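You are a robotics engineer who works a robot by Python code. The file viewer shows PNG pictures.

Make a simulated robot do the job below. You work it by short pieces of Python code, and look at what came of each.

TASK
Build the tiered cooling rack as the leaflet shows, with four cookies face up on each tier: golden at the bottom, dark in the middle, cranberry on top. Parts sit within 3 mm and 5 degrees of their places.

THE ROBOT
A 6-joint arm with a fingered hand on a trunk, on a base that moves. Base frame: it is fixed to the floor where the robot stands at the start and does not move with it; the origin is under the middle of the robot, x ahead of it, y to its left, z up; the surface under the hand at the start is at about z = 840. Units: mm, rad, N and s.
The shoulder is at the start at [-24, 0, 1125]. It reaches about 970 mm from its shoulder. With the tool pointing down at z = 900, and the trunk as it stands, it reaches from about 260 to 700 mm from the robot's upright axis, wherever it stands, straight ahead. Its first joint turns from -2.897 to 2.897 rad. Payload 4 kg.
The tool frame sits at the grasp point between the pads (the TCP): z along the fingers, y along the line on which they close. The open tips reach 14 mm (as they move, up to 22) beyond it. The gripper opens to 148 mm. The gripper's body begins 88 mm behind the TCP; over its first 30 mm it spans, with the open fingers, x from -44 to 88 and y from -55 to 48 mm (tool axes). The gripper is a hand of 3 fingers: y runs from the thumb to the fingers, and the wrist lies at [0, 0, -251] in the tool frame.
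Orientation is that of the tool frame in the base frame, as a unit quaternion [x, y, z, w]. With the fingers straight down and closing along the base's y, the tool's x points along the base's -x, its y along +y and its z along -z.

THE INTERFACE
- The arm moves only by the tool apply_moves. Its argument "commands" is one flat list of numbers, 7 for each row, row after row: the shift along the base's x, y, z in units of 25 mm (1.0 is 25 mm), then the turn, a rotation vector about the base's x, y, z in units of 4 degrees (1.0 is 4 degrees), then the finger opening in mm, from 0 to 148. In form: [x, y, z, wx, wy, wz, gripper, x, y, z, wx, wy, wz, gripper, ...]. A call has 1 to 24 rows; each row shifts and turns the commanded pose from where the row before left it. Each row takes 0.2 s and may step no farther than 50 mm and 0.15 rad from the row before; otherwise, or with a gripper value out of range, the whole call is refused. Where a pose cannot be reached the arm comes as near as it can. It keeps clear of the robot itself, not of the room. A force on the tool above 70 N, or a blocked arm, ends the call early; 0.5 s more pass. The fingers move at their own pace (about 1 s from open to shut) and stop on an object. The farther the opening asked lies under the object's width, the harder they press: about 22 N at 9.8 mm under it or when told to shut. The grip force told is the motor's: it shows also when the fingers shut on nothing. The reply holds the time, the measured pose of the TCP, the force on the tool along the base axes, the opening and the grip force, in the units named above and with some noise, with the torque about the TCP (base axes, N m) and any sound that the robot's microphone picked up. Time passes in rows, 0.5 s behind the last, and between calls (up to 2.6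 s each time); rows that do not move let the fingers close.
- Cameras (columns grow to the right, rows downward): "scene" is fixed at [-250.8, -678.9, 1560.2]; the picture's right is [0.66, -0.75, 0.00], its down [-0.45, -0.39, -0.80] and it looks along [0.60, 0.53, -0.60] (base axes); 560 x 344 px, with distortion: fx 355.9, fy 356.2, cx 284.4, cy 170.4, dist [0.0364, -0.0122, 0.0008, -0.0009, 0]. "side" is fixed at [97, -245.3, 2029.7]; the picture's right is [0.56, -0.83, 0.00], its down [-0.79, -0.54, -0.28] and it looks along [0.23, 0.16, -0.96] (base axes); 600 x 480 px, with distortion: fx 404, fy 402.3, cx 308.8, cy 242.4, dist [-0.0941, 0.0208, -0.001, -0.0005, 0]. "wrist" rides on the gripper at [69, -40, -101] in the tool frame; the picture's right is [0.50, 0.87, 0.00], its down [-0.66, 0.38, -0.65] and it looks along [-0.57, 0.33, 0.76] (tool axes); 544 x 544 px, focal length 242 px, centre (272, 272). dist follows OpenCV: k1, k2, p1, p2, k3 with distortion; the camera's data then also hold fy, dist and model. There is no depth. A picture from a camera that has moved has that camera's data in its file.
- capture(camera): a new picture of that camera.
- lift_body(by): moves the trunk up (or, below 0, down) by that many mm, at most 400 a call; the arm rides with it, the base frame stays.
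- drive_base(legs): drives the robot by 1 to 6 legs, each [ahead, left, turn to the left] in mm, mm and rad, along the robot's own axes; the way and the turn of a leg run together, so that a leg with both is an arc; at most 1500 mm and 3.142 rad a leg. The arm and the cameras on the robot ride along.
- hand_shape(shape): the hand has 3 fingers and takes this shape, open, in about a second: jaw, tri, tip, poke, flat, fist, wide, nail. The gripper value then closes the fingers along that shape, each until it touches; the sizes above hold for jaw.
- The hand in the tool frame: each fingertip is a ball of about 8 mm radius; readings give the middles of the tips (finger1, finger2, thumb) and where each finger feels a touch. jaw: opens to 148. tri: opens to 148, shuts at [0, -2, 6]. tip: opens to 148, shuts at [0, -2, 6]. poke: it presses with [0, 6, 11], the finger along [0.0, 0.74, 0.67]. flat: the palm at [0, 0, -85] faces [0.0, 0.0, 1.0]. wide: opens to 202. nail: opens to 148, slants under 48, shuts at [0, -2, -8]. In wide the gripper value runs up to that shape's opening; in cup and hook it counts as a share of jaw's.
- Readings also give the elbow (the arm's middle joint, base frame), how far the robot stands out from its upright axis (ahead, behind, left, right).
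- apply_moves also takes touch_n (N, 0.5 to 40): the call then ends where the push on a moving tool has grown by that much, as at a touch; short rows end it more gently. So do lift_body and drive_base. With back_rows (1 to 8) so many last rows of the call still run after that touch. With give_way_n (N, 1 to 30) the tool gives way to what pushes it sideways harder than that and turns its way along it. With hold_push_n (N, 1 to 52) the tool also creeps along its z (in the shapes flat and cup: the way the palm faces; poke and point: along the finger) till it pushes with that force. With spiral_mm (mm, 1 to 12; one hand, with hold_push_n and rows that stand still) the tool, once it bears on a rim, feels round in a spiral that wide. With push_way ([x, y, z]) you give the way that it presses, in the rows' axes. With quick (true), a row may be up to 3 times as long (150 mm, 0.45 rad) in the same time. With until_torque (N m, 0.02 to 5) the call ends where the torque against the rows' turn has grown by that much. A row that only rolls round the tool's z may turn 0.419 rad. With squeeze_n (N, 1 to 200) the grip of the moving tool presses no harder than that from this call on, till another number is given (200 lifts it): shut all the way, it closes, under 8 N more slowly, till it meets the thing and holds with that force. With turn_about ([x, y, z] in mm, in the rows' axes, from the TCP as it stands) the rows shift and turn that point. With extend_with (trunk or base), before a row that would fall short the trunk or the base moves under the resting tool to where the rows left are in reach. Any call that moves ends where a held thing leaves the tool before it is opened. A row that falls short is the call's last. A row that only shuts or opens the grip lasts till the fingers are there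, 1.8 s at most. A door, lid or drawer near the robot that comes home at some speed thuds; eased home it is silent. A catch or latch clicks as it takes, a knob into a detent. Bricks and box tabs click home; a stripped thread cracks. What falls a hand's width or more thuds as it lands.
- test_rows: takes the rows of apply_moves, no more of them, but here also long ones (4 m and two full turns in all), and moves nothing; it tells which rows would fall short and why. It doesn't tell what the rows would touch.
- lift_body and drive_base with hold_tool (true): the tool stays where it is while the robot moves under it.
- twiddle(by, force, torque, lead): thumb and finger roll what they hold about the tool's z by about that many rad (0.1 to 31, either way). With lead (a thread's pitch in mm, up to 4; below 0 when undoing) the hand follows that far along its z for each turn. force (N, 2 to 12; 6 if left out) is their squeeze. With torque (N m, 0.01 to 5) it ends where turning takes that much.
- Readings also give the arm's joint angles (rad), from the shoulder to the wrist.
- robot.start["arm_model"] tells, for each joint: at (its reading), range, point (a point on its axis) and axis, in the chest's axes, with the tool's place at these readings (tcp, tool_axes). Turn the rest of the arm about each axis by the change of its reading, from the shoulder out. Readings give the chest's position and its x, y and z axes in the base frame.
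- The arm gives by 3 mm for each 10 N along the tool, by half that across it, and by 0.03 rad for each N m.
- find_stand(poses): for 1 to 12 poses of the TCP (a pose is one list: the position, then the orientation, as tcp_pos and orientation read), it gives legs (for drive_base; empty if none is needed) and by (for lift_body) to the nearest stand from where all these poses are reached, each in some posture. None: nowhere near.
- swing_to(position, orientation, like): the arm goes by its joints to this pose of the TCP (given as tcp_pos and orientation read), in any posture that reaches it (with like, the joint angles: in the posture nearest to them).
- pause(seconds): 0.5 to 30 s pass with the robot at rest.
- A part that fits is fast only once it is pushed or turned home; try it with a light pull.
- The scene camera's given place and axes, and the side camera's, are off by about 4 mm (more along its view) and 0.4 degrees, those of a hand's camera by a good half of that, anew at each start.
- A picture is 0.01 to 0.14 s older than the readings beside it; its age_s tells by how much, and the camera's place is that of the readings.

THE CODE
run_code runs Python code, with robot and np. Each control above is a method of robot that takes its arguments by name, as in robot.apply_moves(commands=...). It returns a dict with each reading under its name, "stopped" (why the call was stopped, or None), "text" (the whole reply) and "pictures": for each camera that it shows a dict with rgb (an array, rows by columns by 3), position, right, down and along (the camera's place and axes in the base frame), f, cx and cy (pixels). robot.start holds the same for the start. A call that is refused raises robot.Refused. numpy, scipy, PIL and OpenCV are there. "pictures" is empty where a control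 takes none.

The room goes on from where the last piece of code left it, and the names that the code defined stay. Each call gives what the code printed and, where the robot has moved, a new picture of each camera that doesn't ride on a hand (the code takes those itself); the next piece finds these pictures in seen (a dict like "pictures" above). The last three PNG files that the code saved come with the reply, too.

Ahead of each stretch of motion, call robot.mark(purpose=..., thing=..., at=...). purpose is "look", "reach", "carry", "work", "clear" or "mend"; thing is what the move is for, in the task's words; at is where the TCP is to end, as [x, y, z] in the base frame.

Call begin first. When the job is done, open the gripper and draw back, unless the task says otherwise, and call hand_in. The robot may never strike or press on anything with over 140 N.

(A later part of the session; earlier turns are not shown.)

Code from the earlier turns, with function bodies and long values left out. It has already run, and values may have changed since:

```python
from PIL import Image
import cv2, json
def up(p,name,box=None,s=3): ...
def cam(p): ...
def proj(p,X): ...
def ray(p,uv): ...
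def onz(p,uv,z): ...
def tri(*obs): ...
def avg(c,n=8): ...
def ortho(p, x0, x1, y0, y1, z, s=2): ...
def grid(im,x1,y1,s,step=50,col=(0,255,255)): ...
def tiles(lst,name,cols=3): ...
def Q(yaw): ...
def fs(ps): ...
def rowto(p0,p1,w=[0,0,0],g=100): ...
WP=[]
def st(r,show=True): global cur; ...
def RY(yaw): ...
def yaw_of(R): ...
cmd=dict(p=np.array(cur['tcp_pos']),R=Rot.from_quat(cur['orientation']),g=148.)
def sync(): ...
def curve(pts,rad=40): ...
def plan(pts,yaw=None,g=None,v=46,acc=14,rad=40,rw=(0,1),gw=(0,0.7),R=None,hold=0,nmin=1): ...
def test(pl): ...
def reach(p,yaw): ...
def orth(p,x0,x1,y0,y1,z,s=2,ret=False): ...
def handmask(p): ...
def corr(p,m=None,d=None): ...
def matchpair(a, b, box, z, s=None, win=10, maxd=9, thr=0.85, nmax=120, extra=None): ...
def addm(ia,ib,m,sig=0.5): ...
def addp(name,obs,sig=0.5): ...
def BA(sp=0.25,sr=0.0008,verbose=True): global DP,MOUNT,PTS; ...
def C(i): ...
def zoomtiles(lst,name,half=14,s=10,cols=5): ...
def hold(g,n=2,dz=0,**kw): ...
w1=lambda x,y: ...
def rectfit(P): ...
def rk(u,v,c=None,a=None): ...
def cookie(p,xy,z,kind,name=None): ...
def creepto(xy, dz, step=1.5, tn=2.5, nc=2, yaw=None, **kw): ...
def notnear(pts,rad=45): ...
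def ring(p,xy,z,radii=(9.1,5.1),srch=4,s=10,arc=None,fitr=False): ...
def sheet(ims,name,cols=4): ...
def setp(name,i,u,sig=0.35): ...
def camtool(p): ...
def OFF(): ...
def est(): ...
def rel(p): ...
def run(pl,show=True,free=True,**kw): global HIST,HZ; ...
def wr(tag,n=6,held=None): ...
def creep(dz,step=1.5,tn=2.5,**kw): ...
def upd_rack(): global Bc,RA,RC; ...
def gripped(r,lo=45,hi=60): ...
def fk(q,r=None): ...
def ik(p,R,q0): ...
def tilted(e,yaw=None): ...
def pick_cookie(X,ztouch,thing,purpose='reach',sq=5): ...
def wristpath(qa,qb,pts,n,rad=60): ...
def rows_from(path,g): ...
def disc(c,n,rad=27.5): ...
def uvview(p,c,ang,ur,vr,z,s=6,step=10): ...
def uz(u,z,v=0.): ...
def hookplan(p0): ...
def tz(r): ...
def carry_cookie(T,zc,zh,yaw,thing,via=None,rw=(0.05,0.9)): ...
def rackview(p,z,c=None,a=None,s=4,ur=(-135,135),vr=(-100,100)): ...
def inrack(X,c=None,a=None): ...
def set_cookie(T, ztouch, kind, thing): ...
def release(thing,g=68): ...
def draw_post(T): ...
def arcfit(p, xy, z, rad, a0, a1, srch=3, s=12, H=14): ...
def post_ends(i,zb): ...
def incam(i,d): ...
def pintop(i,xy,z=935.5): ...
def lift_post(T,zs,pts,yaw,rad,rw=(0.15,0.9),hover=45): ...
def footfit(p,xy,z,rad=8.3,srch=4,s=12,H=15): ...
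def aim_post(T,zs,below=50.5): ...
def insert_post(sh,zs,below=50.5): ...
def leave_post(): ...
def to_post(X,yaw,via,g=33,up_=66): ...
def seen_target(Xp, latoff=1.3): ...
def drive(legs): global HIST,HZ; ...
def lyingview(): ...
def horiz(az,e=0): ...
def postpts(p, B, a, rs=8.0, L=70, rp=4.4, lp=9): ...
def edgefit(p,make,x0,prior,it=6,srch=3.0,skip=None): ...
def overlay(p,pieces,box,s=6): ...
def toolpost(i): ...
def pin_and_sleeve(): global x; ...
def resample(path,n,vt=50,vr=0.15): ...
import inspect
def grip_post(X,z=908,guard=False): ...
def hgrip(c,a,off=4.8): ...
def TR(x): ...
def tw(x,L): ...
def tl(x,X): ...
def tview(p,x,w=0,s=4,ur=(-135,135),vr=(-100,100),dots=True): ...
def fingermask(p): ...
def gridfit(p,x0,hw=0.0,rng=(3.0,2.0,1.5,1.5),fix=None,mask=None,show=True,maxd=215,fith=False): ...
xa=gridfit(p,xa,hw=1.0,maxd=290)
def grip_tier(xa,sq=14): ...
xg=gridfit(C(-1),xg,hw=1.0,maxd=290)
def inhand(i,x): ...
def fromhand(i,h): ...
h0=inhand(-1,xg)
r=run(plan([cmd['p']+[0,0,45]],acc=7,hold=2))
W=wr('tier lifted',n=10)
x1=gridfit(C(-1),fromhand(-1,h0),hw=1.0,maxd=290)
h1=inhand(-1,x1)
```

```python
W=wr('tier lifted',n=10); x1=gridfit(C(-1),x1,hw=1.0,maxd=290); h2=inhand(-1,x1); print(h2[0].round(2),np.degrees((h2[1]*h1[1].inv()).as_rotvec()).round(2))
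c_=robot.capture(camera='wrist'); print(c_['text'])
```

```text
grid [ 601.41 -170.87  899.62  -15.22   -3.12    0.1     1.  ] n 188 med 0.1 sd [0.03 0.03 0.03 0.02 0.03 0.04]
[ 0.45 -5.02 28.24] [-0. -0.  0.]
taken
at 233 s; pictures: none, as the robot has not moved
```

```python
def hand_for(xt,h):
    # commanded place and turn that bring the held tier (h, from the last picture) to pose xt
    w=WP[-1]; Rn=TR(xt)*h[1].inv(); pn=np.array(xt[:3])-Rn.apply(h[0])
    return cmd['p']+(pn-w['tcp']), (Rn*w['Rt'].inv())*cmd['R']
xt=np.array([471.1,375.7,952+10.5+16,31.55,-0.3,0])
pn,Rn=hand_for(xt,h2); print(pn,np.degrees((Rn*RY(yaw_of(Rn)).inv()).as_rotvec()),yaw_of(Rn))
pl=plan([rel([590,-130,1005]),rel([505,110,1025]),pn+[0,-15,16],pn],R=Rn,rad=[70,150,14],rw=(0.05,0.8),v=42,acc=8,hold=1); test(pl)
r=run(pl); print(r['text'])
W=wr('tier over posts',n=10); up(W,'a.png',None,2); x1=gridfit(C(-1),fromhand(-1,h2),hw=1.0,maxd=290); h3=inhand(-1,x1); print(h3[0].round(2),np.degrees((h3[1]*h2[1].inv()).as_rotvec()).round(2))
```

```text
[ 476.24389156  379.12131708 1007.70093389] [-1.55778865  2.35475358 -0.00135145] -57.62649569330712
21 rows: every row is in reach
t 237.0 p [475.8, 378.7, 1007.2] ypr [-57.28  -0.31  -2.96] F [-0.2, -0.2, -2.8] T [-0.02, 0.0, 0.04] w 15.2 g 14.5 stop None
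   reading-est [-0.3 -0.1 -0.1]
   ['touch: [[5.0, 0.9, 5.0], [-8.2, 0.4, 4.8], [0.0, -13.3, 6.6]]']
time_s: 237.0
tcp_pos: [475.8, 378.7, 1007.2]
orientation: [0.479, 0.877, -0.024, -0.01]
contact_force: [-0.2, -0.2, -2.8]
wrist_torque: [-0.02, 0.0, 0.04]
width: 15.2
gripper_force: 14.5
shape: jaw
fingertips: [[5.0, 6.4, 3.2], [-9.4, 6.3, 2.9], [0.8, -18.9, 7.3]]
touch: [[5.0, 0.9, 5.0], [-8.2, 0.4, 4.8], [0.0, -13.3, 6.6]]
joint angles: [-0.649, 0.583, 0.0, 1.379, -0.091, 1.126, 0.084]
elbow: [230.5, 195.1, 1391.2]
joints allow a turn about the tool's z of: [2.793, -2.967]
trunk travel left (down, up): [-275.0, 42.0]
robot x, y, heading: [19.3, 55.1, -0.035]
stands out: [510.0, 278.0, 403.0, 260.0]
chest position: [-31.9, 58.4, 1128.7]
chest axes: [[0.9905, -0.0365, -0.1323], [0.0368, 0.9993, -0.0001], [0.1322, -0.0047, 0.9912]]
stops so far: 1
   grid [470.17 375.47 979.51  30.13  -0.19   0.49   1.  ] n 171 med 0.24 sd [0.09 0.11 0.12 0.06 0.1  0.13]
[ 0.94 -4.92 28.06] [-0.12  0.89  1.37]
at 237 s; pictures: scene, side, a.png
```

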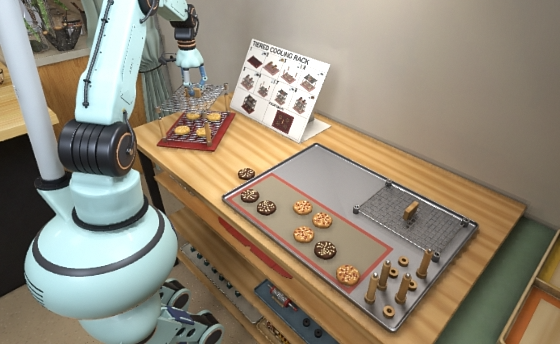

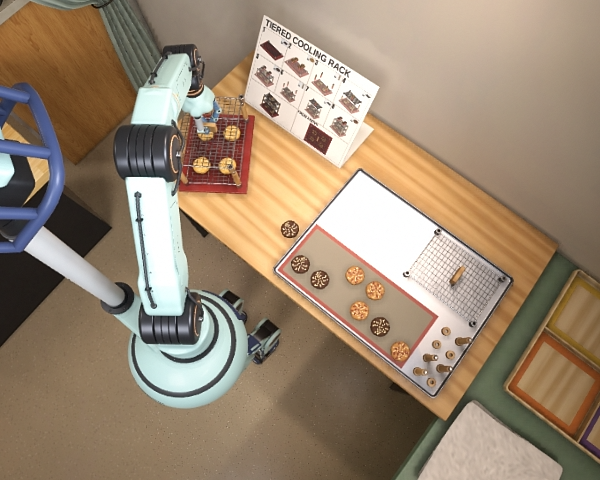

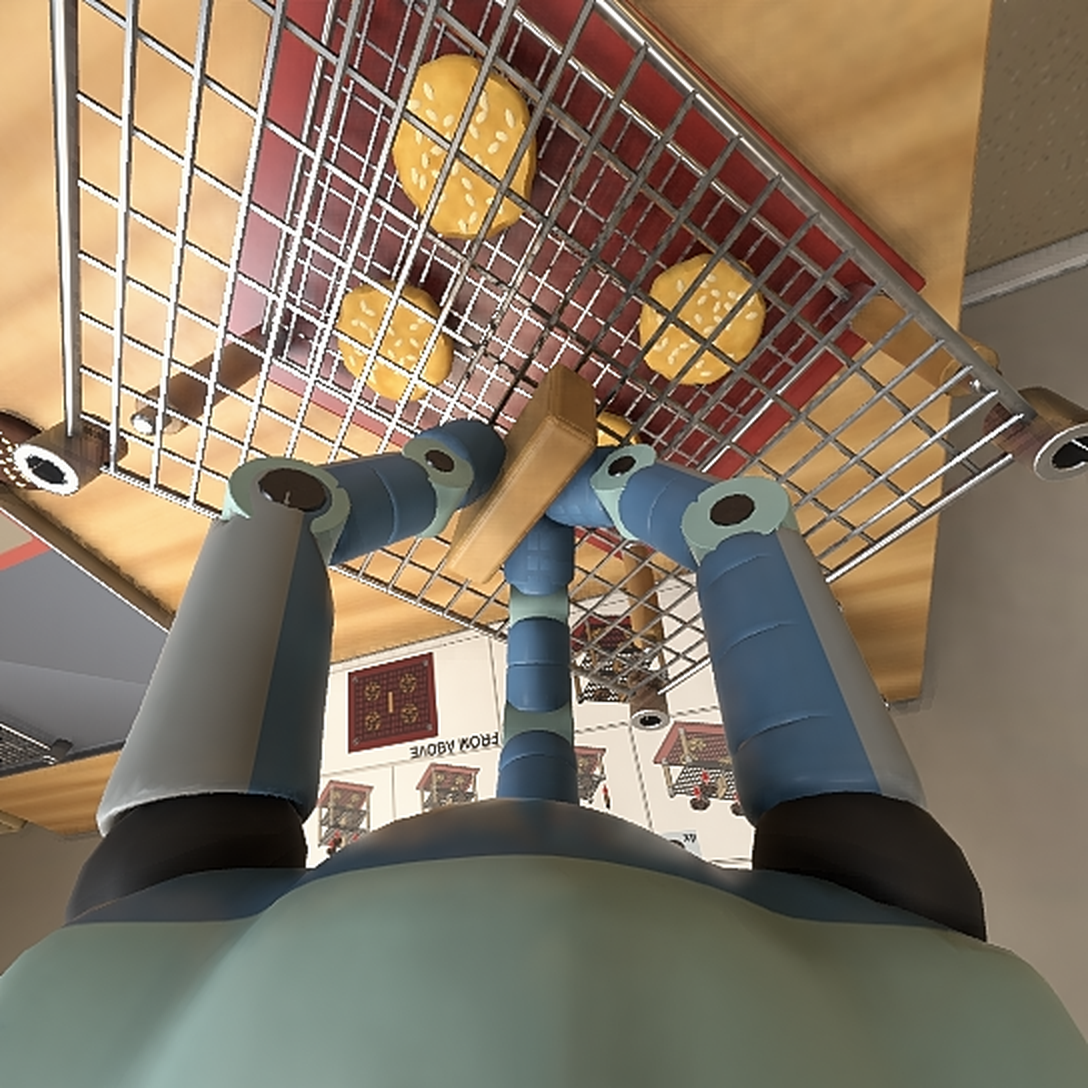

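```python
p=C(-1); x1=gridfit(p,x1,hw=1.0,maxd=290,rng=(1.2,1.0,0.8)); x1=gridfit(p,x1,hw=1.0,maxd=290,rng=(0.8,0.8))
def sleeves(p,x,which=[(-120,-85),(120,85),(120,-85)]):
    ims=[]
    for (u,v) in which:
        X=tw(x,[u,v,11.4]); Xs,uv,rr,im=ring(p,X,X[2],radii=(9.05,5.0),srch=3); ims.append(im); print('   sleeve',(u,v),(tl(x,Xs)-[u,v,11.4]).round(2))
    return ims
ims=sleeves(p,x1)
xb=np.array([471.1,375.7,863,31.55,0,0])
for (u,v) in [(-120,-85),(120,85),(120,-85)]:
    X=tw(xb,[u,v,0]); im=orth(p,X[0]-17,X[0]+17,X[1]-17,X[1]+17,952,10); im=im.copy(); cv2.circle(im,(170,170),44,(0,255,0),1); ims.append(im)
sheet(ims,'a.png',3)
Image.fromarray(tview(p,x1)).save('b.png')
```

```text
grid [470.17 375.47 979.53  30.12  -0.19   0.5    1.  ] n 169 med 0.24 sd [0.09 0.11 0.12 0.06 0.09 0.12]
   grid [470.16 375.47 979.53  30.13  -0.19   0.5    1.  ] n 169 med 0.24 sd [0.09 0.11 0.12 0.06 0.09 0.12]
   sleeve (-120, -85) [-0.41  0.11  0.  ]
   sleeve (120, 85) [-0.69 -0.25  0.  ]
   sleeve (120, -85) [-1.26  0.76 -0.  ]
at 237 s; pictures: a.png, b.png
```

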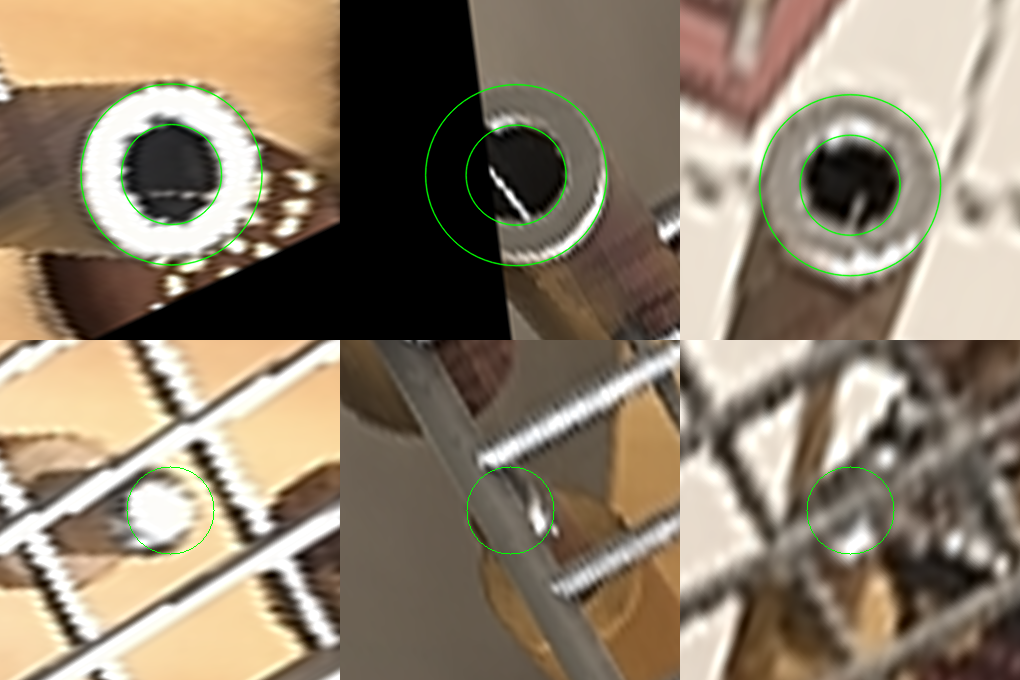

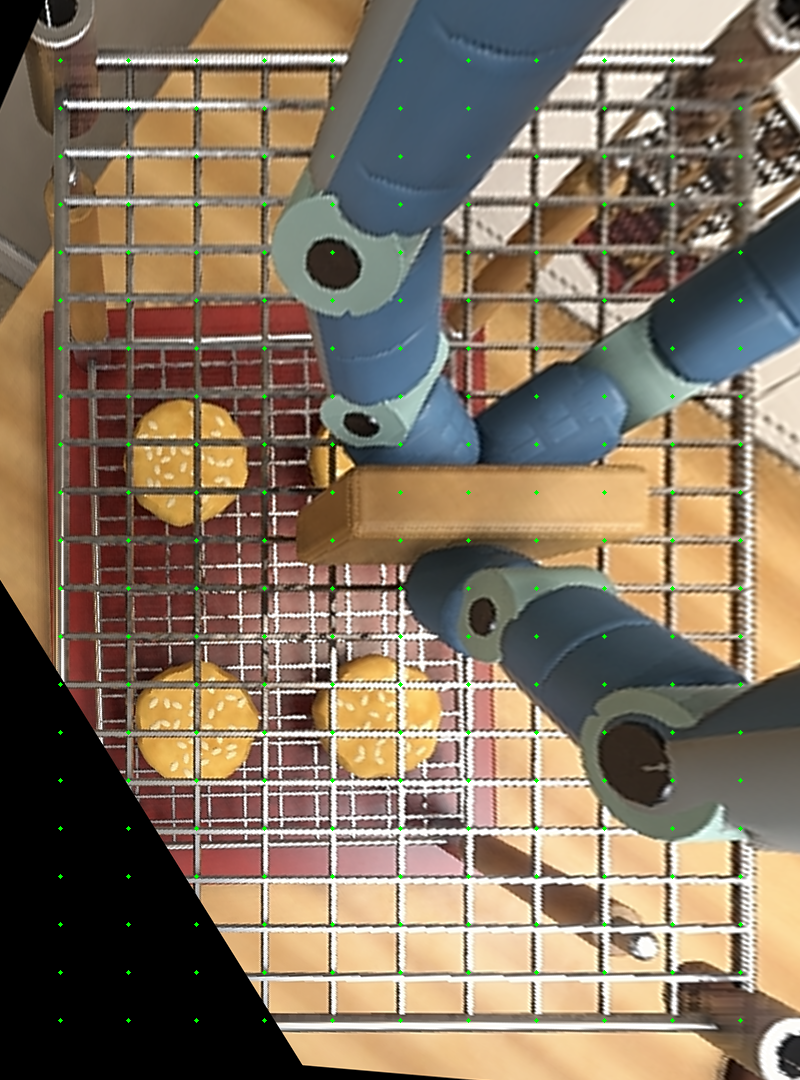

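```python
xt=np.array([471.3,375.7,965.5,31.62,-0.35,0])
pn,Rn=hand_for(xt,inhand(-1,x1)); h3=inhand(-1,x1)
robot.mark(purpose='carry',thing='tier',at=[float(pn[0]),float(pn[1]),982.])
r=run(plan([pn],R=Rn,acc=3,rw=(0,0.7),hold=1))
W=wr('tier at pins',n=10); p=C(-1); x1=gridfit(p,fromhand(-1,h3),hw=1.0,maxd=290,rng=(1.5,1.2,1.0)); h4=inhand(-1,x1); print(h4[0].round(2),np.degrees((h4[1]*h3[1].inv()).as_rotvec()).round(2))
def corners(p,x,xb,zs,name='a.png'):
    ims=sleeves(p,x); im2=[]
    for (u,v) in [(-120,-85),(120,85),(120,-85)]:
        X=tw(xb,[u,v,0]); X[2]=zs; c=np.array(p['position']); d=(X-c)[:2]; d/=np.linalg.norm(d); tg=np.r_[-d[1],d[0],0]
        s=8; A,Z=np.meshgrid(21.25-np.arange(340)/s,42-np.arange(680)/s); P3=X+A[...,None]*tg+Z[...,None]*np.array([0,0,1.])
        uv=(proj(p,P3)-.5).astype(np.float32); im=cv2.remap(p['rgb'],uv[...,0],uv[...,1],cv2.INTER_CUBIC)
        for a in(-9,9):
            for z in range(0,680,16): cv2.circle(im,(int(170+a*s),z),1,(0,255,0),-1)
        for z in (0,9): cv2.line(im,(0,int((42-z)*s)),(30,int((42-z)*s)),(0,255,255),1)
        im2.append(im)
    Image.fromarray(np.vstack([np.hstack(ims),np.hstack(im2)])).save(name)
corners(p,x1,xb,943); up(W,'b.png',None,2)
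```

```text
t 238.4 p [477.3, 379.5, 993.5] ypr [-55.94  -0.18  -3.02] F [-0.4, 0.5, -2.1] T [0.0, 0.02, 0.04] w 15.2 g 13.5 stop None
   reading-est [0.3 0.2 0.2]
   ['touch: [[5.2, 1.1, 5.2], [-9.0, 1.0, 5.2], [-0.4, -13.0, 5.9]]']
   grid [471.43 376.3  965.38  31.7   -0.09   0.58   1.  ] n 172 med 0.21 sd [0.07 0.08 0.1  0.05 0.08 0.11]
[ 0.99 -4.86 28.04] [ 0.08 -0.02  0.07]
   sleeve (-120, -85) [-0.01  0.06 -0.  ]
   sleeve (120, 85) [-0.48 -0.31  0.  ]
   sleeve (120, -85) [-1.25  0.51 -0.  ]
at 238 s; pictures: scene, side, a.png, b.png
```

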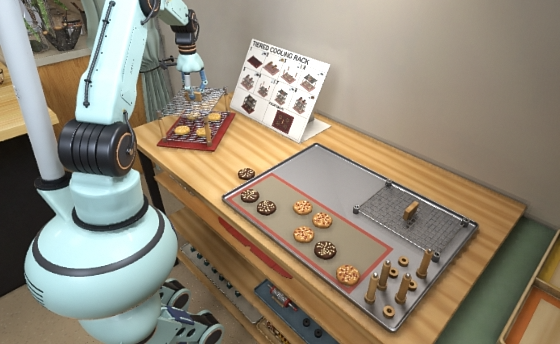

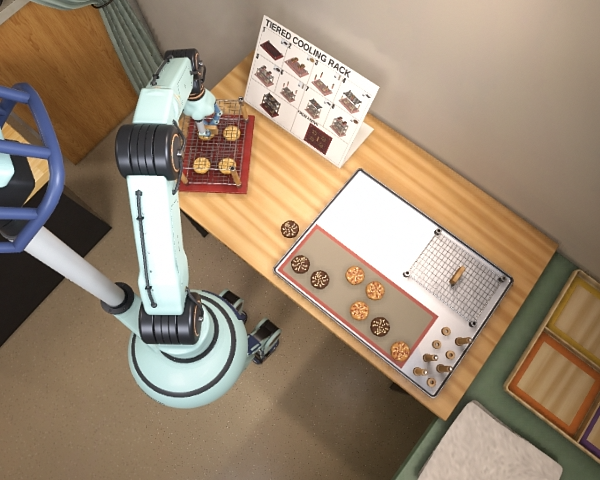

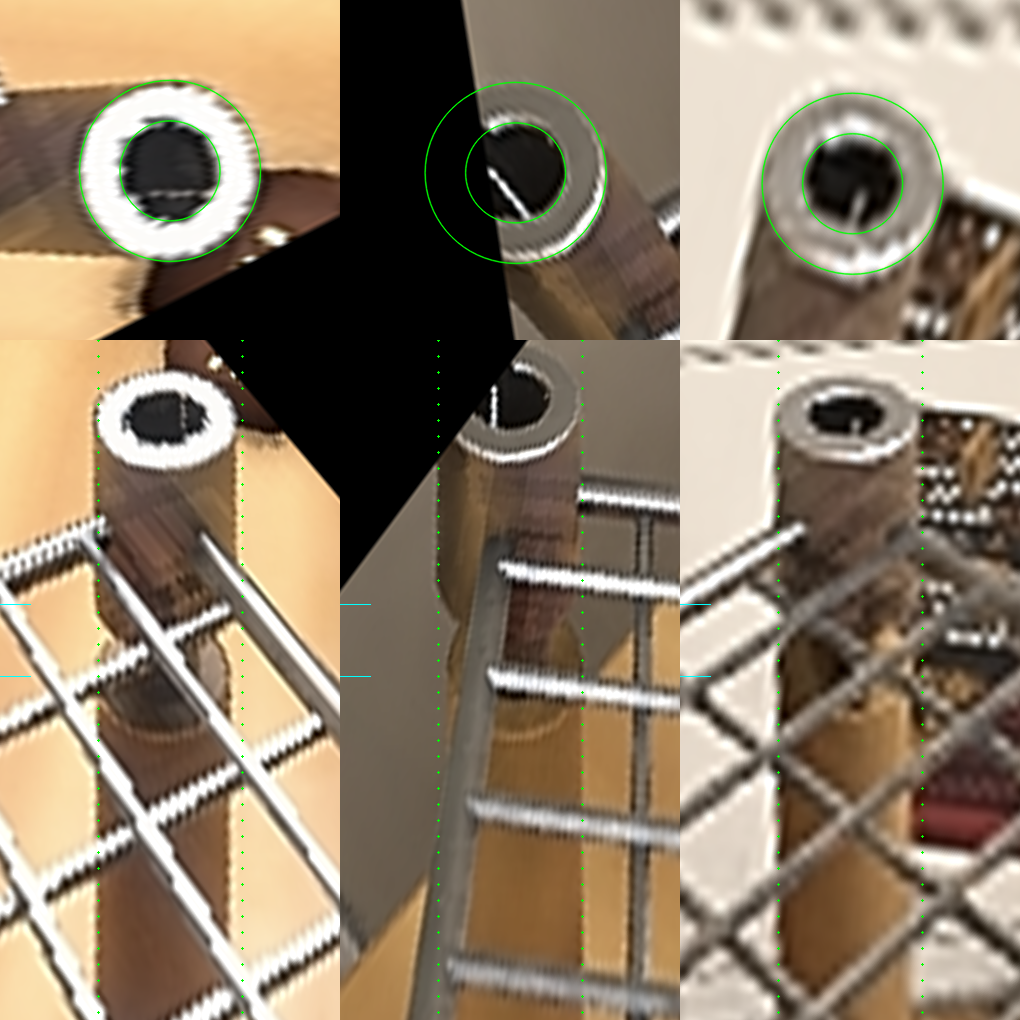

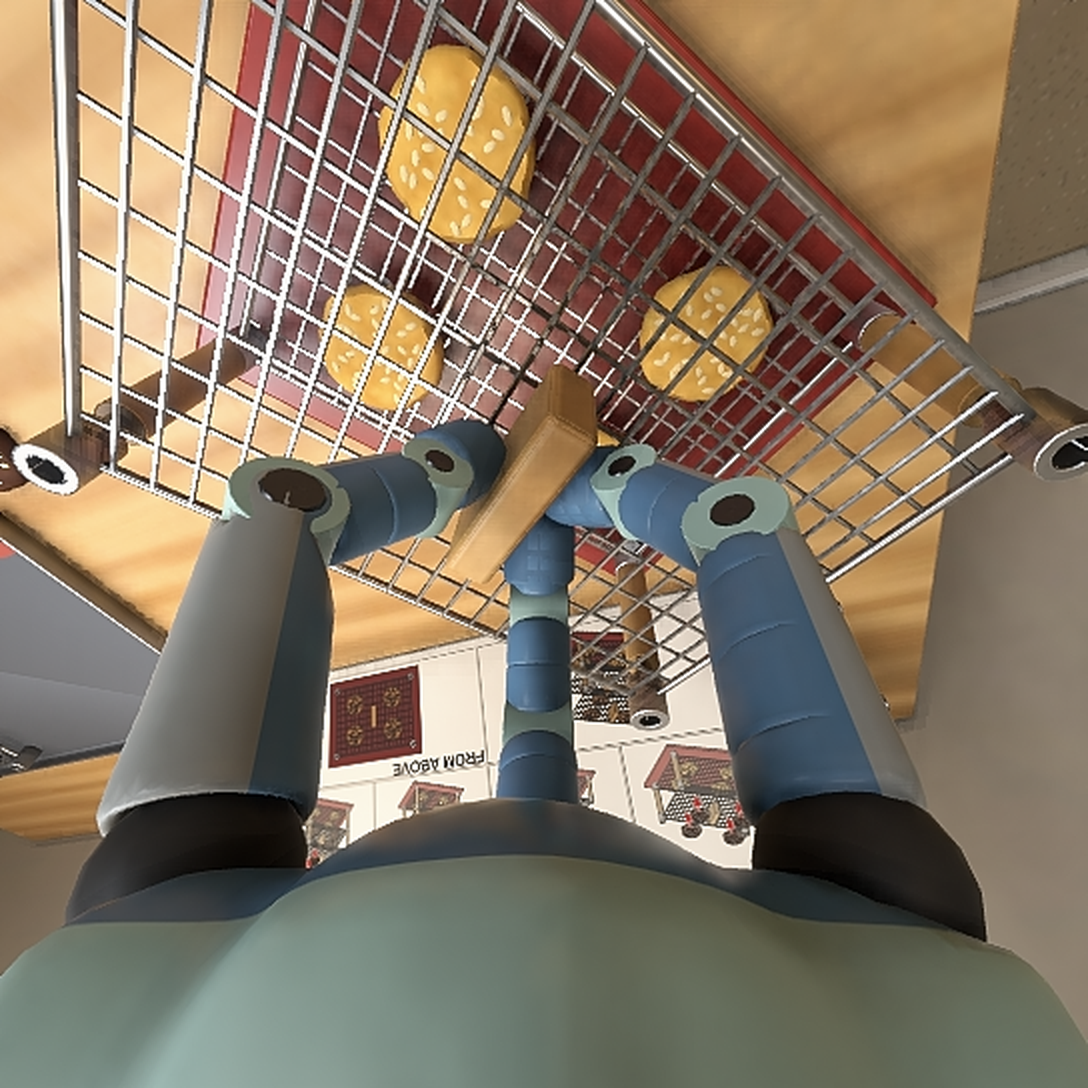

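```python
def seat_tier(xt,h,dz=17,tn=4):
    pn,Rn=hand_for(xt,h); g=cmd['g']; rv=np.degrees((Rn*cmd['R'].inv()).as_rotvec())/4
    n=int(dz/1.5); rows=[list((pn-cmd['p'])/25)+list(rv)+[g]]+[[0,0,-dz/n/25,0,0,0,g]]*n
    return run((rows,pn+[0,0,-dz],Rn,g),touch_n=tn)
xt=x1.copy(); xt[:2]+=-0.3*np.array([-np.sin(np.radians(31.6)),np.cos(np.radians(31.6))]); xt[2]-=1; xt[4]=-0.3; xt[5]=0.1
r=seat_tier(xt,h4); print(r['text'])
W=wr('tier down',n=10); p=C(-1); x1=gridfit(p,fromhand(-1,h4),hw=1.0,maxd=290,rng=(3,2,1.2,1.0)); h5=inhand(-1,x1); print(h5[0].round(2),np.degrees((h5[1]*h4[1].inv()).as_rotvec()).round(2))
corners(p,x1,xb,943); up(avg('scene',8),'b.png',(140,60,260,160),8)
```

```text
t 240.8 p [477.4, 378.4, 982.5] ypr [-56.08  -1.04  -2.69] F [-0.6, 0.1, -1.6] T [0.0, -0.01, 0.01] w 15.2 g 14.0 stop stopped in row 10: the force on the tool changed by as much as was asked; the commanded pose now lies on the row's line, as far along as the tool got
time_s: 240.8
tcp_pos: [477.4, 378.4, 982.5]
orientation: [0.47, 0.882, -0.025, -0.003]
contact_force: [-0.6, 0.1, -1.6]
wrist_torque: [0.0, -0.01, 0.01]
width: 15.2
gripper_force: 14.0
shape: jaw
fingertips: [[5.0, 6.4, 3.2], [-9.4, 6.3, 2.9], [0.8, -18.9, 7.3]]
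touch: [[5.2, 0.6, 5.2], [-9.0, 1.1, 5.9], [0.4, -13.5, 6.6]]
joint angles: [-0.651, 0.614, 0.0, 1.401, -0.112, 1.072, 0.075]
elbow: [235.3, 198.5, 1379.9]
joints allow a turn about the tool's z of: [2.793, -2.967]
trunk travel left (down, up): [-275.0, 42.0]
robot x, y, heading: [19.3, 55.1, -0.035]
stands out: [509.0, 278.0, 407.0, 260.0]
chest position: [-31.9, 58.3, 1128.7]
chest axes: [[0.9905, -0.0365, -0.1323], [0.0368, 0.9993, -0.0001], [0.1322, -0.0048, 0.9912]]
stops so far: 1
stopped in row 10: the force on the tool changed by as much as was asked; the commanded pose now lies on the row's line, as far along as the tool got
   grid [471.86 375.61 955.11  31.66  -0.32  -0.3    1.  ] n 170 med 0.26 sd [0.09 0.12 0.12 0.06 0.1  0.16]
[ 0.88 -4.84 28.04] [-0.04 -0.18  0.  ]
   sleeve (-120, -85) [-0.29  0.5   0.  ]
   sleeve (120, 85) [-0.48 -0.23  0.  ]
   sleeve (120, -85) [-1.62  0.94  0.01]
at 241 s; pictures: scene, side, a.png, b.png
```

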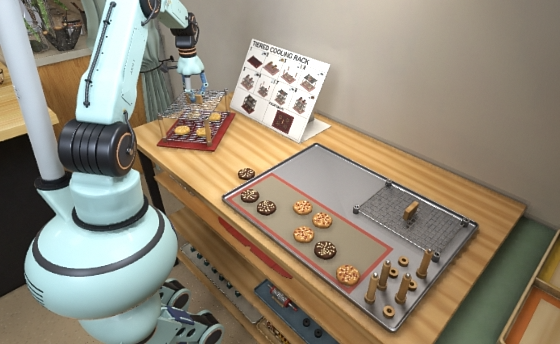

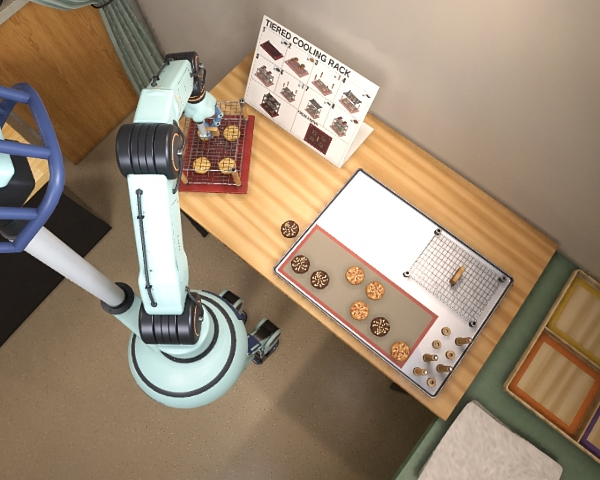

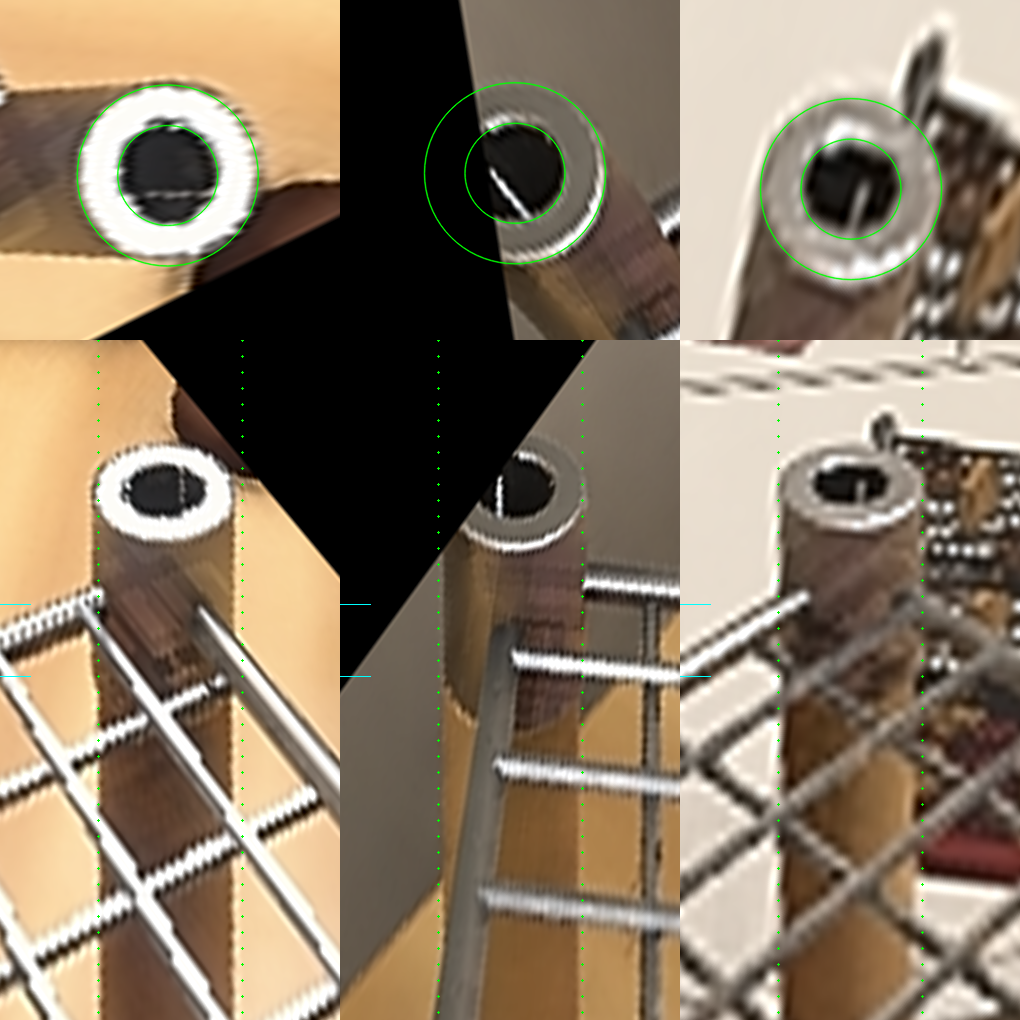

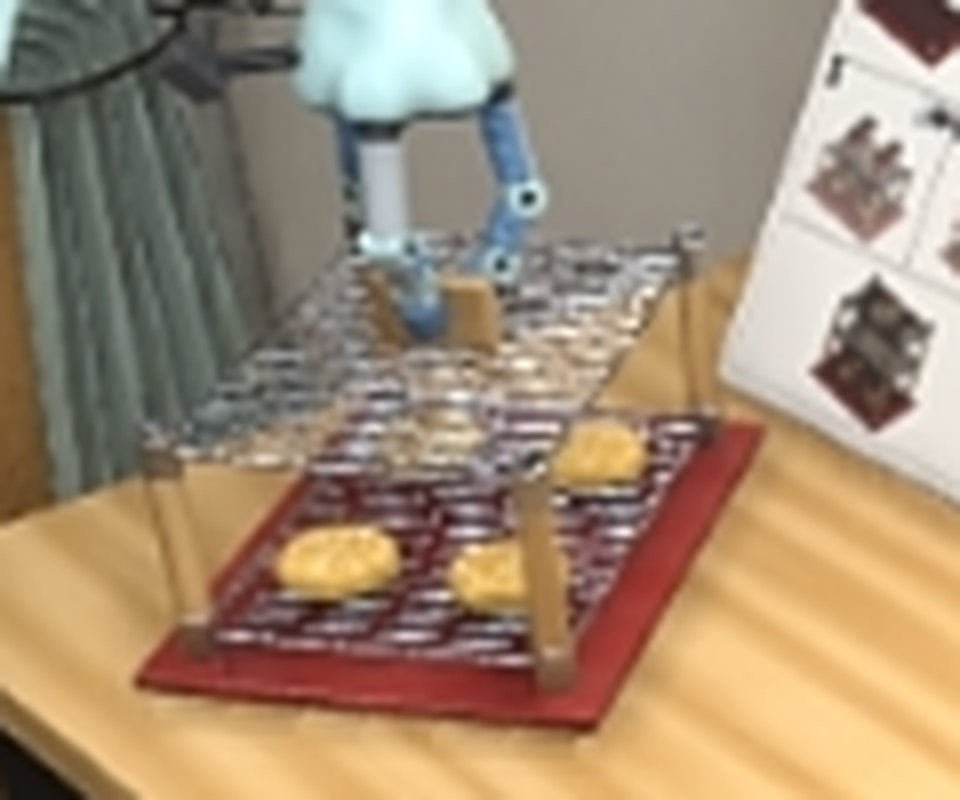

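```python
robot.mark(purpose='work',thing='tier',at=(est()+[0,0,-3]).tolist())
r=hold(cmd['g'],3,dz=-3.2); print(r.get('mean force'))
W=wr('tier pressed',n=8); x1=gridfit(C(-1),fromhand(-1,h5),hw=1.0,maxd=290,rng=(2,1.2,1.0))
robot.mark(purpose='clear',thing='tier',at=(est()+[0,0,50]).tolist())
r=run(([[0,0,1.2/25,0,0,0,46]],cmd['p']+[0,0,1.2],cmd['R'],46.)); print(r['text'])
W=wr('tier released',n=10); p=C(-1); x1=gridfit(p,x1,hw=1.0,maxd=290,rng=(3,2,1.2,1.0)); corners(p,x1,xb,943)
```

```text
t 241.5 p [477.7, 378.5, 981.4] ypr [-55.93  -0.94  -2.75] F [-1.2, 0.0, 5.1] T [-0.04, 0.05, 0.0] w 16.0 g 14.2 stop None
   reading-est [ 0.6 -0.7  1.1]
   ['touch: [[4.8, 1.3, 5.1], [-9.4, 0.5, 6.2], [0.1, -13.1, 5.5]]']
[-0.82, 0.26, 4.55]
   grid [471.44 375.45 953.45  31.52  -0.29  -0.43   1.  ] n 174 med 0.22 sd [0.08 0.09 0.1  0.05 0.08 0.13]
t 242.2 p [477.4, 378.3, 979.0] ypr [-56.08  -1.2   -2.74] F [0.1, -0.2, 0.2] T [-0.01, -0.04, 0.02] w 22.1 g 0.1 stop None
time_s: 242.2
tcp_pos: [477.4, 378.3, 979.0]
orientation: [0.47, 0.882, -0.026, -0.002]
contact_force: [0.1, -0.2, 0.2]
wrist_torque: [-0.01, -0.04, 0.02]
width: 22.1
gripper_force: 0.1
shape: jaw
fingertips: [[7.8, 7.8, 2.6], [-12.2, 7.3, 2.8], [0.0, -22.7, 6.5]]
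joint angles: [-0.651, 0.62, 0.0, 1.401, -0.112, 1.066, 0.075]
elbow: [238.4, 200.3, 1378.2]
joints allow a turn about the tool's z of: [2.793, -2.967]
trunk travel left (down, up): [-275.0, 42.0]
robot x, y, heading: [19.3, 55.1, -0.035]
stands out: [510.0, 278.0, 407.0, 260.0]
chest position: [-31.8, 58.4, 1128.7]
chest axes: [[0.9905, -0.0366, -0.1324], [0.0369, 0.9993, -0.0001], [0.1323, -0.0048, 0.9912]]
stops so far: 1
   grid [471.26 375.75 954.84  31.54  -0.19  -0.18   1.  ] n 170 med 0.22 sd [0.08 0.1  0.11 0.06 0.08 0.11]
   sleeve (-120, -85) [-0.2   0.06  0.  ]
   sleeve (120, 85) [-0.58  0.05  0.  ]
   sleeve (120, -85) [-0.74  0.35  0.  ]
at 242 s; pictures: scene, side, a.png
```

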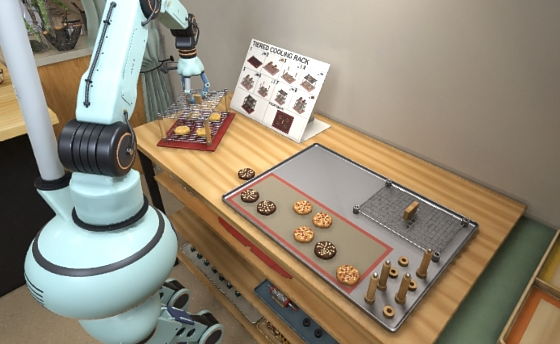

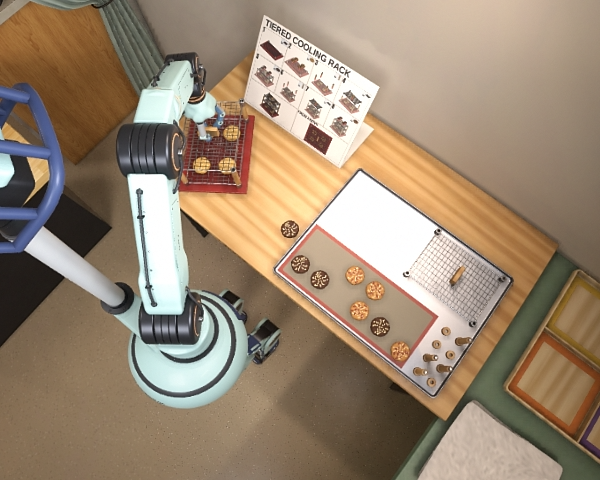

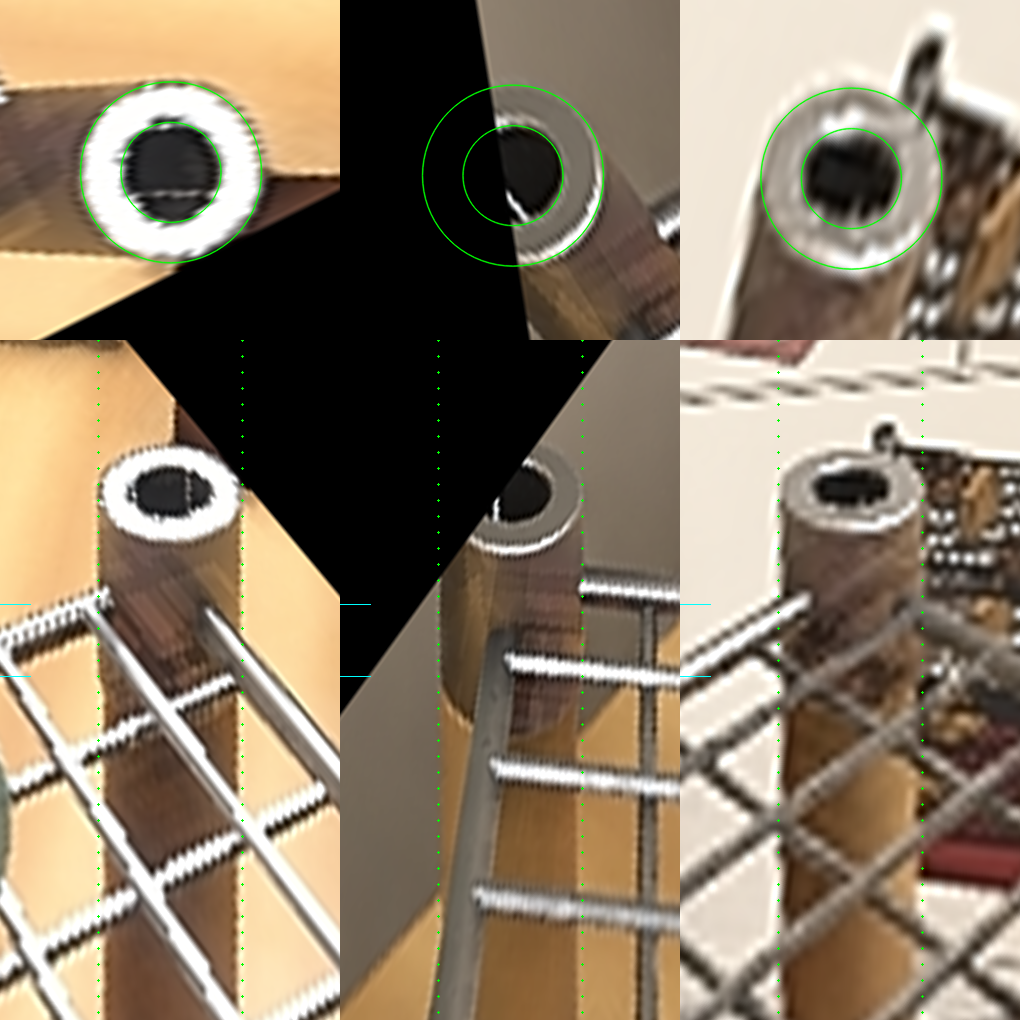

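```python
XM=x1.copy(); XM[2]=954.5
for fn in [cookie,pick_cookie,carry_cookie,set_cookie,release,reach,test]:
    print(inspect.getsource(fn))
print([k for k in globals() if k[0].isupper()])
S=avg('side',10); Image.fromarray(grid(orth(S,190,450,-520,80,853,2),450,80,2,50)).save('a.png')
```

```text
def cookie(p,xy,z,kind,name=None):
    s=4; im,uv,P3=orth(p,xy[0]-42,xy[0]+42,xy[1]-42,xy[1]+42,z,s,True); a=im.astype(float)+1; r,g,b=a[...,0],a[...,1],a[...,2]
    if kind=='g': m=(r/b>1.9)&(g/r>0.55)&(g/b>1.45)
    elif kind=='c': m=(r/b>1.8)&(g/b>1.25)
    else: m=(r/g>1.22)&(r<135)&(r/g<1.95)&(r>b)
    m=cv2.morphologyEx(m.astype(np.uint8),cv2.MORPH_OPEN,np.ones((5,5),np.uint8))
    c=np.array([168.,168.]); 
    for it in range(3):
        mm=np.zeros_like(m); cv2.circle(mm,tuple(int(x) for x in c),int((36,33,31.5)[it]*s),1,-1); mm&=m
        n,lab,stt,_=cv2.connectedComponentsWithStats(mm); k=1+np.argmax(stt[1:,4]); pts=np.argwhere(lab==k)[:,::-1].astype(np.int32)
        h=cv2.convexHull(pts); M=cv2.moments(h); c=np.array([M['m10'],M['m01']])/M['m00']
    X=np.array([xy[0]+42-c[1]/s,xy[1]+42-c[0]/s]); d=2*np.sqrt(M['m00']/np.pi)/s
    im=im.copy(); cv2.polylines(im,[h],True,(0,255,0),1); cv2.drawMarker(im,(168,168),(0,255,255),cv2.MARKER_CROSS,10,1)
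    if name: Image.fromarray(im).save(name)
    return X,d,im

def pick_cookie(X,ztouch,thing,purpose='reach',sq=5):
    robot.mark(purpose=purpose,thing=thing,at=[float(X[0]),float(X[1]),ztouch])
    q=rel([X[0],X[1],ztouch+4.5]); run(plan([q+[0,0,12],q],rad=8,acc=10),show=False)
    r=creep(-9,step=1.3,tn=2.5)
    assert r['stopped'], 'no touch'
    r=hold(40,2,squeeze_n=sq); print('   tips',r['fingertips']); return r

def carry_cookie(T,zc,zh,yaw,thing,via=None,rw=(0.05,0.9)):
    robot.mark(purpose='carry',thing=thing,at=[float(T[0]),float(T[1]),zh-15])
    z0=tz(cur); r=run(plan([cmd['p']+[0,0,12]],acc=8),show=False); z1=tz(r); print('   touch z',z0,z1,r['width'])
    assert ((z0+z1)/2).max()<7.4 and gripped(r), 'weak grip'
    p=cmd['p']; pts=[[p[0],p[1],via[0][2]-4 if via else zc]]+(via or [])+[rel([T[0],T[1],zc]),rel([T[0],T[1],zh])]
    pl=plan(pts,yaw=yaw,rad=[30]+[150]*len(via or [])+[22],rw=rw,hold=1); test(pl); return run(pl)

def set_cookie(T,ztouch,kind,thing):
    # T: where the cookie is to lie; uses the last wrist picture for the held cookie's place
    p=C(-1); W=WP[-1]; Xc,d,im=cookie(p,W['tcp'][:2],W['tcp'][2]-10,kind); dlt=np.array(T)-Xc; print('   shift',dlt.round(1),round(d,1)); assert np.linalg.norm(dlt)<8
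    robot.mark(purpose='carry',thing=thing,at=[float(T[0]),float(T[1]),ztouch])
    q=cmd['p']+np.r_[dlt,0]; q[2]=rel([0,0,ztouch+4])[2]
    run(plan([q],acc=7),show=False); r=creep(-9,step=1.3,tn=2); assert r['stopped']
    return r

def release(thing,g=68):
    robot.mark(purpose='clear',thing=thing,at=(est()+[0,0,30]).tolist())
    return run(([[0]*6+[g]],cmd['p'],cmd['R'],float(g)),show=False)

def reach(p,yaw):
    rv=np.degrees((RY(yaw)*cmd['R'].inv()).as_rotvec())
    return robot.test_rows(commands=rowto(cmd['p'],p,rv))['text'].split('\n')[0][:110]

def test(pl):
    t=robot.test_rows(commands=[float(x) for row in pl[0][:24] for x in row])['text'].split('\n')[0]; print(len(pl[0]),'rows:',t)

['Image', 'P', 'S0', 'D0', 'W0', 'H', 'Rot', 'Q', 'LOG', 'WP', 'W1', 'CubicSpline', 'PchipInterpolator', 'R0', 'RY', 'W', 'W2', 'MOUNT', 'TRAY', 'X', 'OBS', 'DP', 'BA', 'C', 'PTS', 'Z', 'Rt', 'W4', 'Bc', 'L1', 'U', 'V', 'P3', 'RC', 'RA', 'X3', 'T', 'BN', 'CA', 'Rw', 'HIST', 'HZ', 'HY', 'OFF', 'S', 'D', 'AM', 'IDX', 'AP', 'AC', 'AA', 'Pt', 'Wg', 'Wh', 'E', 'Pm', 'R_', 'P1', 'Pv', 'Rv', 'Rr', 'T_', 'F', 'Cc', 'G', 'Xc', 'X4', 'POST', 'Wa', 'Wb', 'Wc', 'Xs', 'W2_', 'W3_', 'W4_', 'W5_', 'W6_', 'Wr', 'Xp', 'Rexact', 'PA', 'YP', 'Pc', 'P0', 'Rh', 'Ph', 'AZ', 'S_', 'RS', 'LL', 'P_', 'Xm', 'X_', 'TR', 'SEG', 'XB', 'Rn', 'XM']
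at 242 s; pictures: a.png
```

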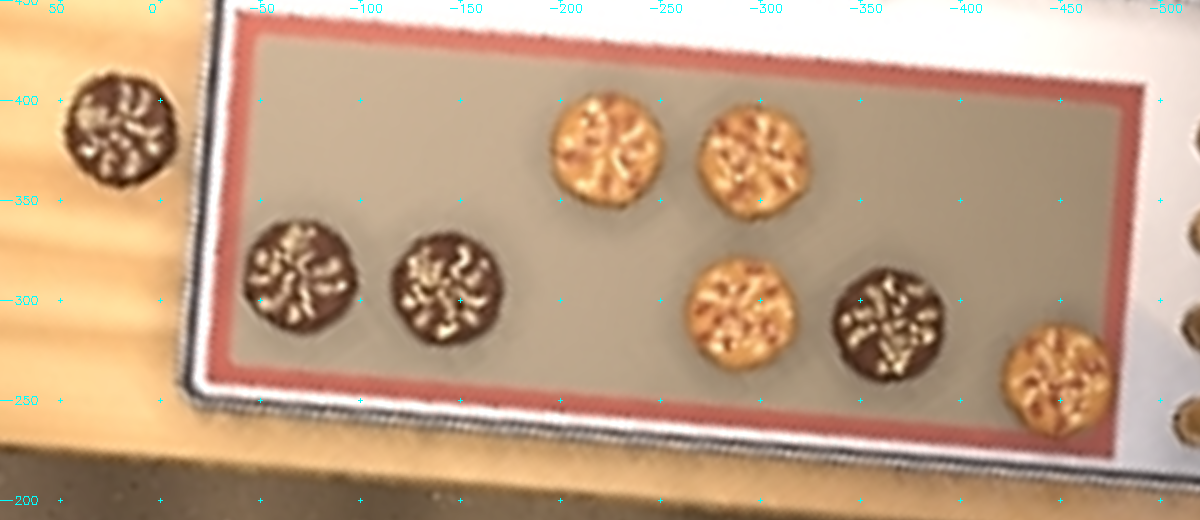

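```python
print([(w['tag'],w.get('width')) for w in WP if w['tag'].startswith('over g') or w['tag'].startswith('over f')])
def to_cookie(X,zmid,yaw,via,up_,kind,thing,g=74,zh=None,rw=(0.12,0.9),gw=(0.2,0.6)):
    zh=zmid+47 if zh is None else zh; p=cmd['p']
    robot.mark(purpose='reach',thing=thing,at=[float(X[0]),float(X[1]),zmid+9.5])
    pl=plan([p+[0,0,up_]]+[rel(v) for v in via]+[rel([X[0],X[1],zh+30]),rel([X[0],X[1],zh])],yaw=yaw,g=g,rad=[14]+[150]*len(via)+[26],rw=rw,gw=gw,v=49.5,acc=16); test(pl); r=run(pl); assert not r['stopped']
    W=wr('over '+thing); Xc,d,im=cookie(C(-1),X,zmid,kind); print('   cookie',Xc.round(1),'d',round(d,1),'off',(Xc-X).round(1))
    Image.fromarray(np.hstack([np.array(Image.fromarray(W['rgb'])),np.pad(im,((0,208),(0,0),(0,0)))])).save('a.png'); return Xc
Xc=to_cookie(np.array([379.,18.]),846,-62,[[420,200,1022]],46,'d','dark cookie')
```

```text
[('over g1', 67.3), ('over g2', 69.7), ('over g3', 68.8), ('over fallen', 70.1), ('over flipped', 68.9), ('over g4', 69.2), ('over fallen post', 43.6)]
13 rows: every row is in reach
t 245.5 p [378.7, 18.0, 891.7] ypr [-61.85   0.26  -0.02] F [-0.3, 0.2, 0.5] T [-0.02, -0.04, 0.0] w 73.4 g 0.0 stop None
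   reading-est [-0.3 -0.  -0.9]
   cookie [385.6  24.6] d 57.5 off [6.6 6.6]
at 245 s; pictures: scene, side, a.png
```

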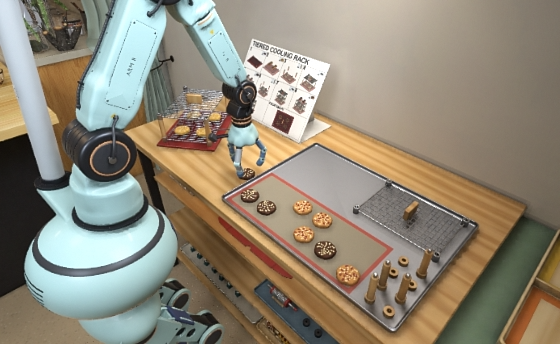

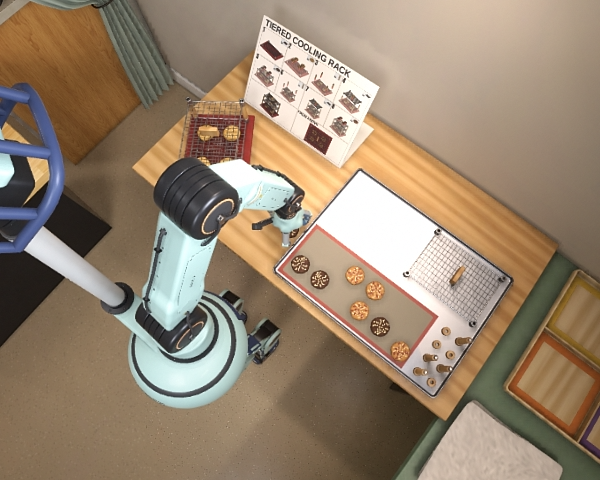

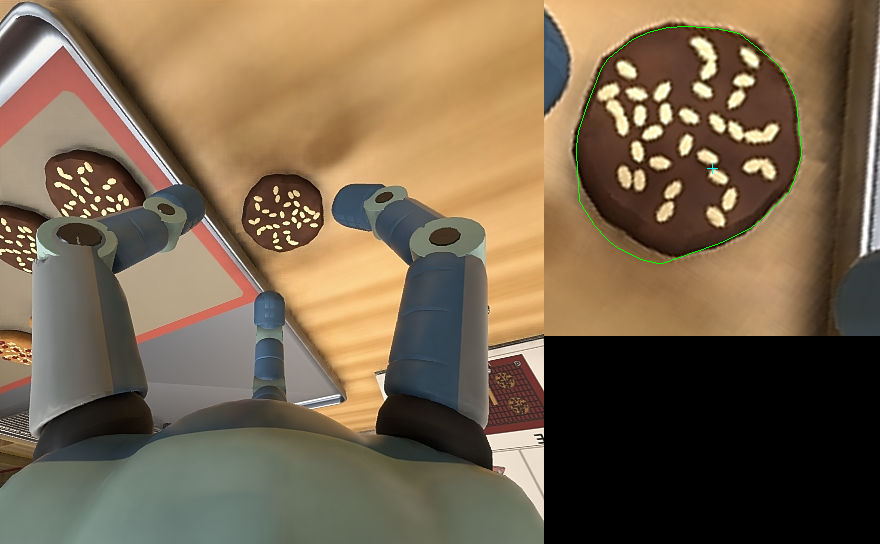

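```python
def cookie(p,xy,z,kind,name=None):
    s=4; im,uv,P3=orth(p,xy[0]-42,xy[0]+42,xy[1]-42,xy[1]+42,z,s,True); a=im.astype(float)+1; r,g,b=a[...,0],a[...,1],a[...,2]
    if kind=='g': m=(r/b>1.9)&(g/r>0.55)&(g/b>1.45)
    elif kind=='c': m=(r/b>1.8)&(g/b>1.25)
    else: m=(r/g>1.3)&(r<135)&(r/g<2.05)&(g/b<1.42)&(g/b>0.98)
    m=cv2.morphologyEx(m.astype(np.uint8),cv2.MORPH_OPEN,np.ones((5,5),np.uint8))
    c=np.array([168.,168.]); 
    for it in range(3):
        mm=np.zeros_like(m); cv2.circle(mm,tuple(int(x) for x in c),int((36,33,31.5)[it]*s),1,-1); mm&=m
        n,lab,stt,_=cv2.connectedComponentsWithStats(mm); k=1+np.argmax(stt[1:,4]); pts=np.argwhere(lab==k)[:,::-1].astype(np.int32)
        h=cv2.convexHull(pts); M=cv2.moments(h); c=np.array([M['m10'],M['m01']])/M['m00']
    X=np.array([xy[0]+42-c[1]/s,xy[1]+42-c[0]/s]); d=2*np.sqrt(M['m00']/np.pi)/s
    im=im.copy(); cv2.polylines(im,[h],True,(0,255,0),1); cv2.drawMarker(im,(168,168),(0,255,255),cv2.MARKER_CROSS,10,1)
    if name: Image.fromarray(im).save(name)
    return X,d,im
Xc,d,im=cookie(C(-1),Xc,846,'d'); print(Xc,d)
X2,d2,im2=cookie(C(-1),[310,-68],850,'d'); print(X2,d2)
sheet([im,im2],'a.png',2)
```

```text
[384.68875504   8.71038655] 28.558527725959852
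[297.31767754 -73.19968046] 29.80341821663864
at 245 s; pictures: a.png
```

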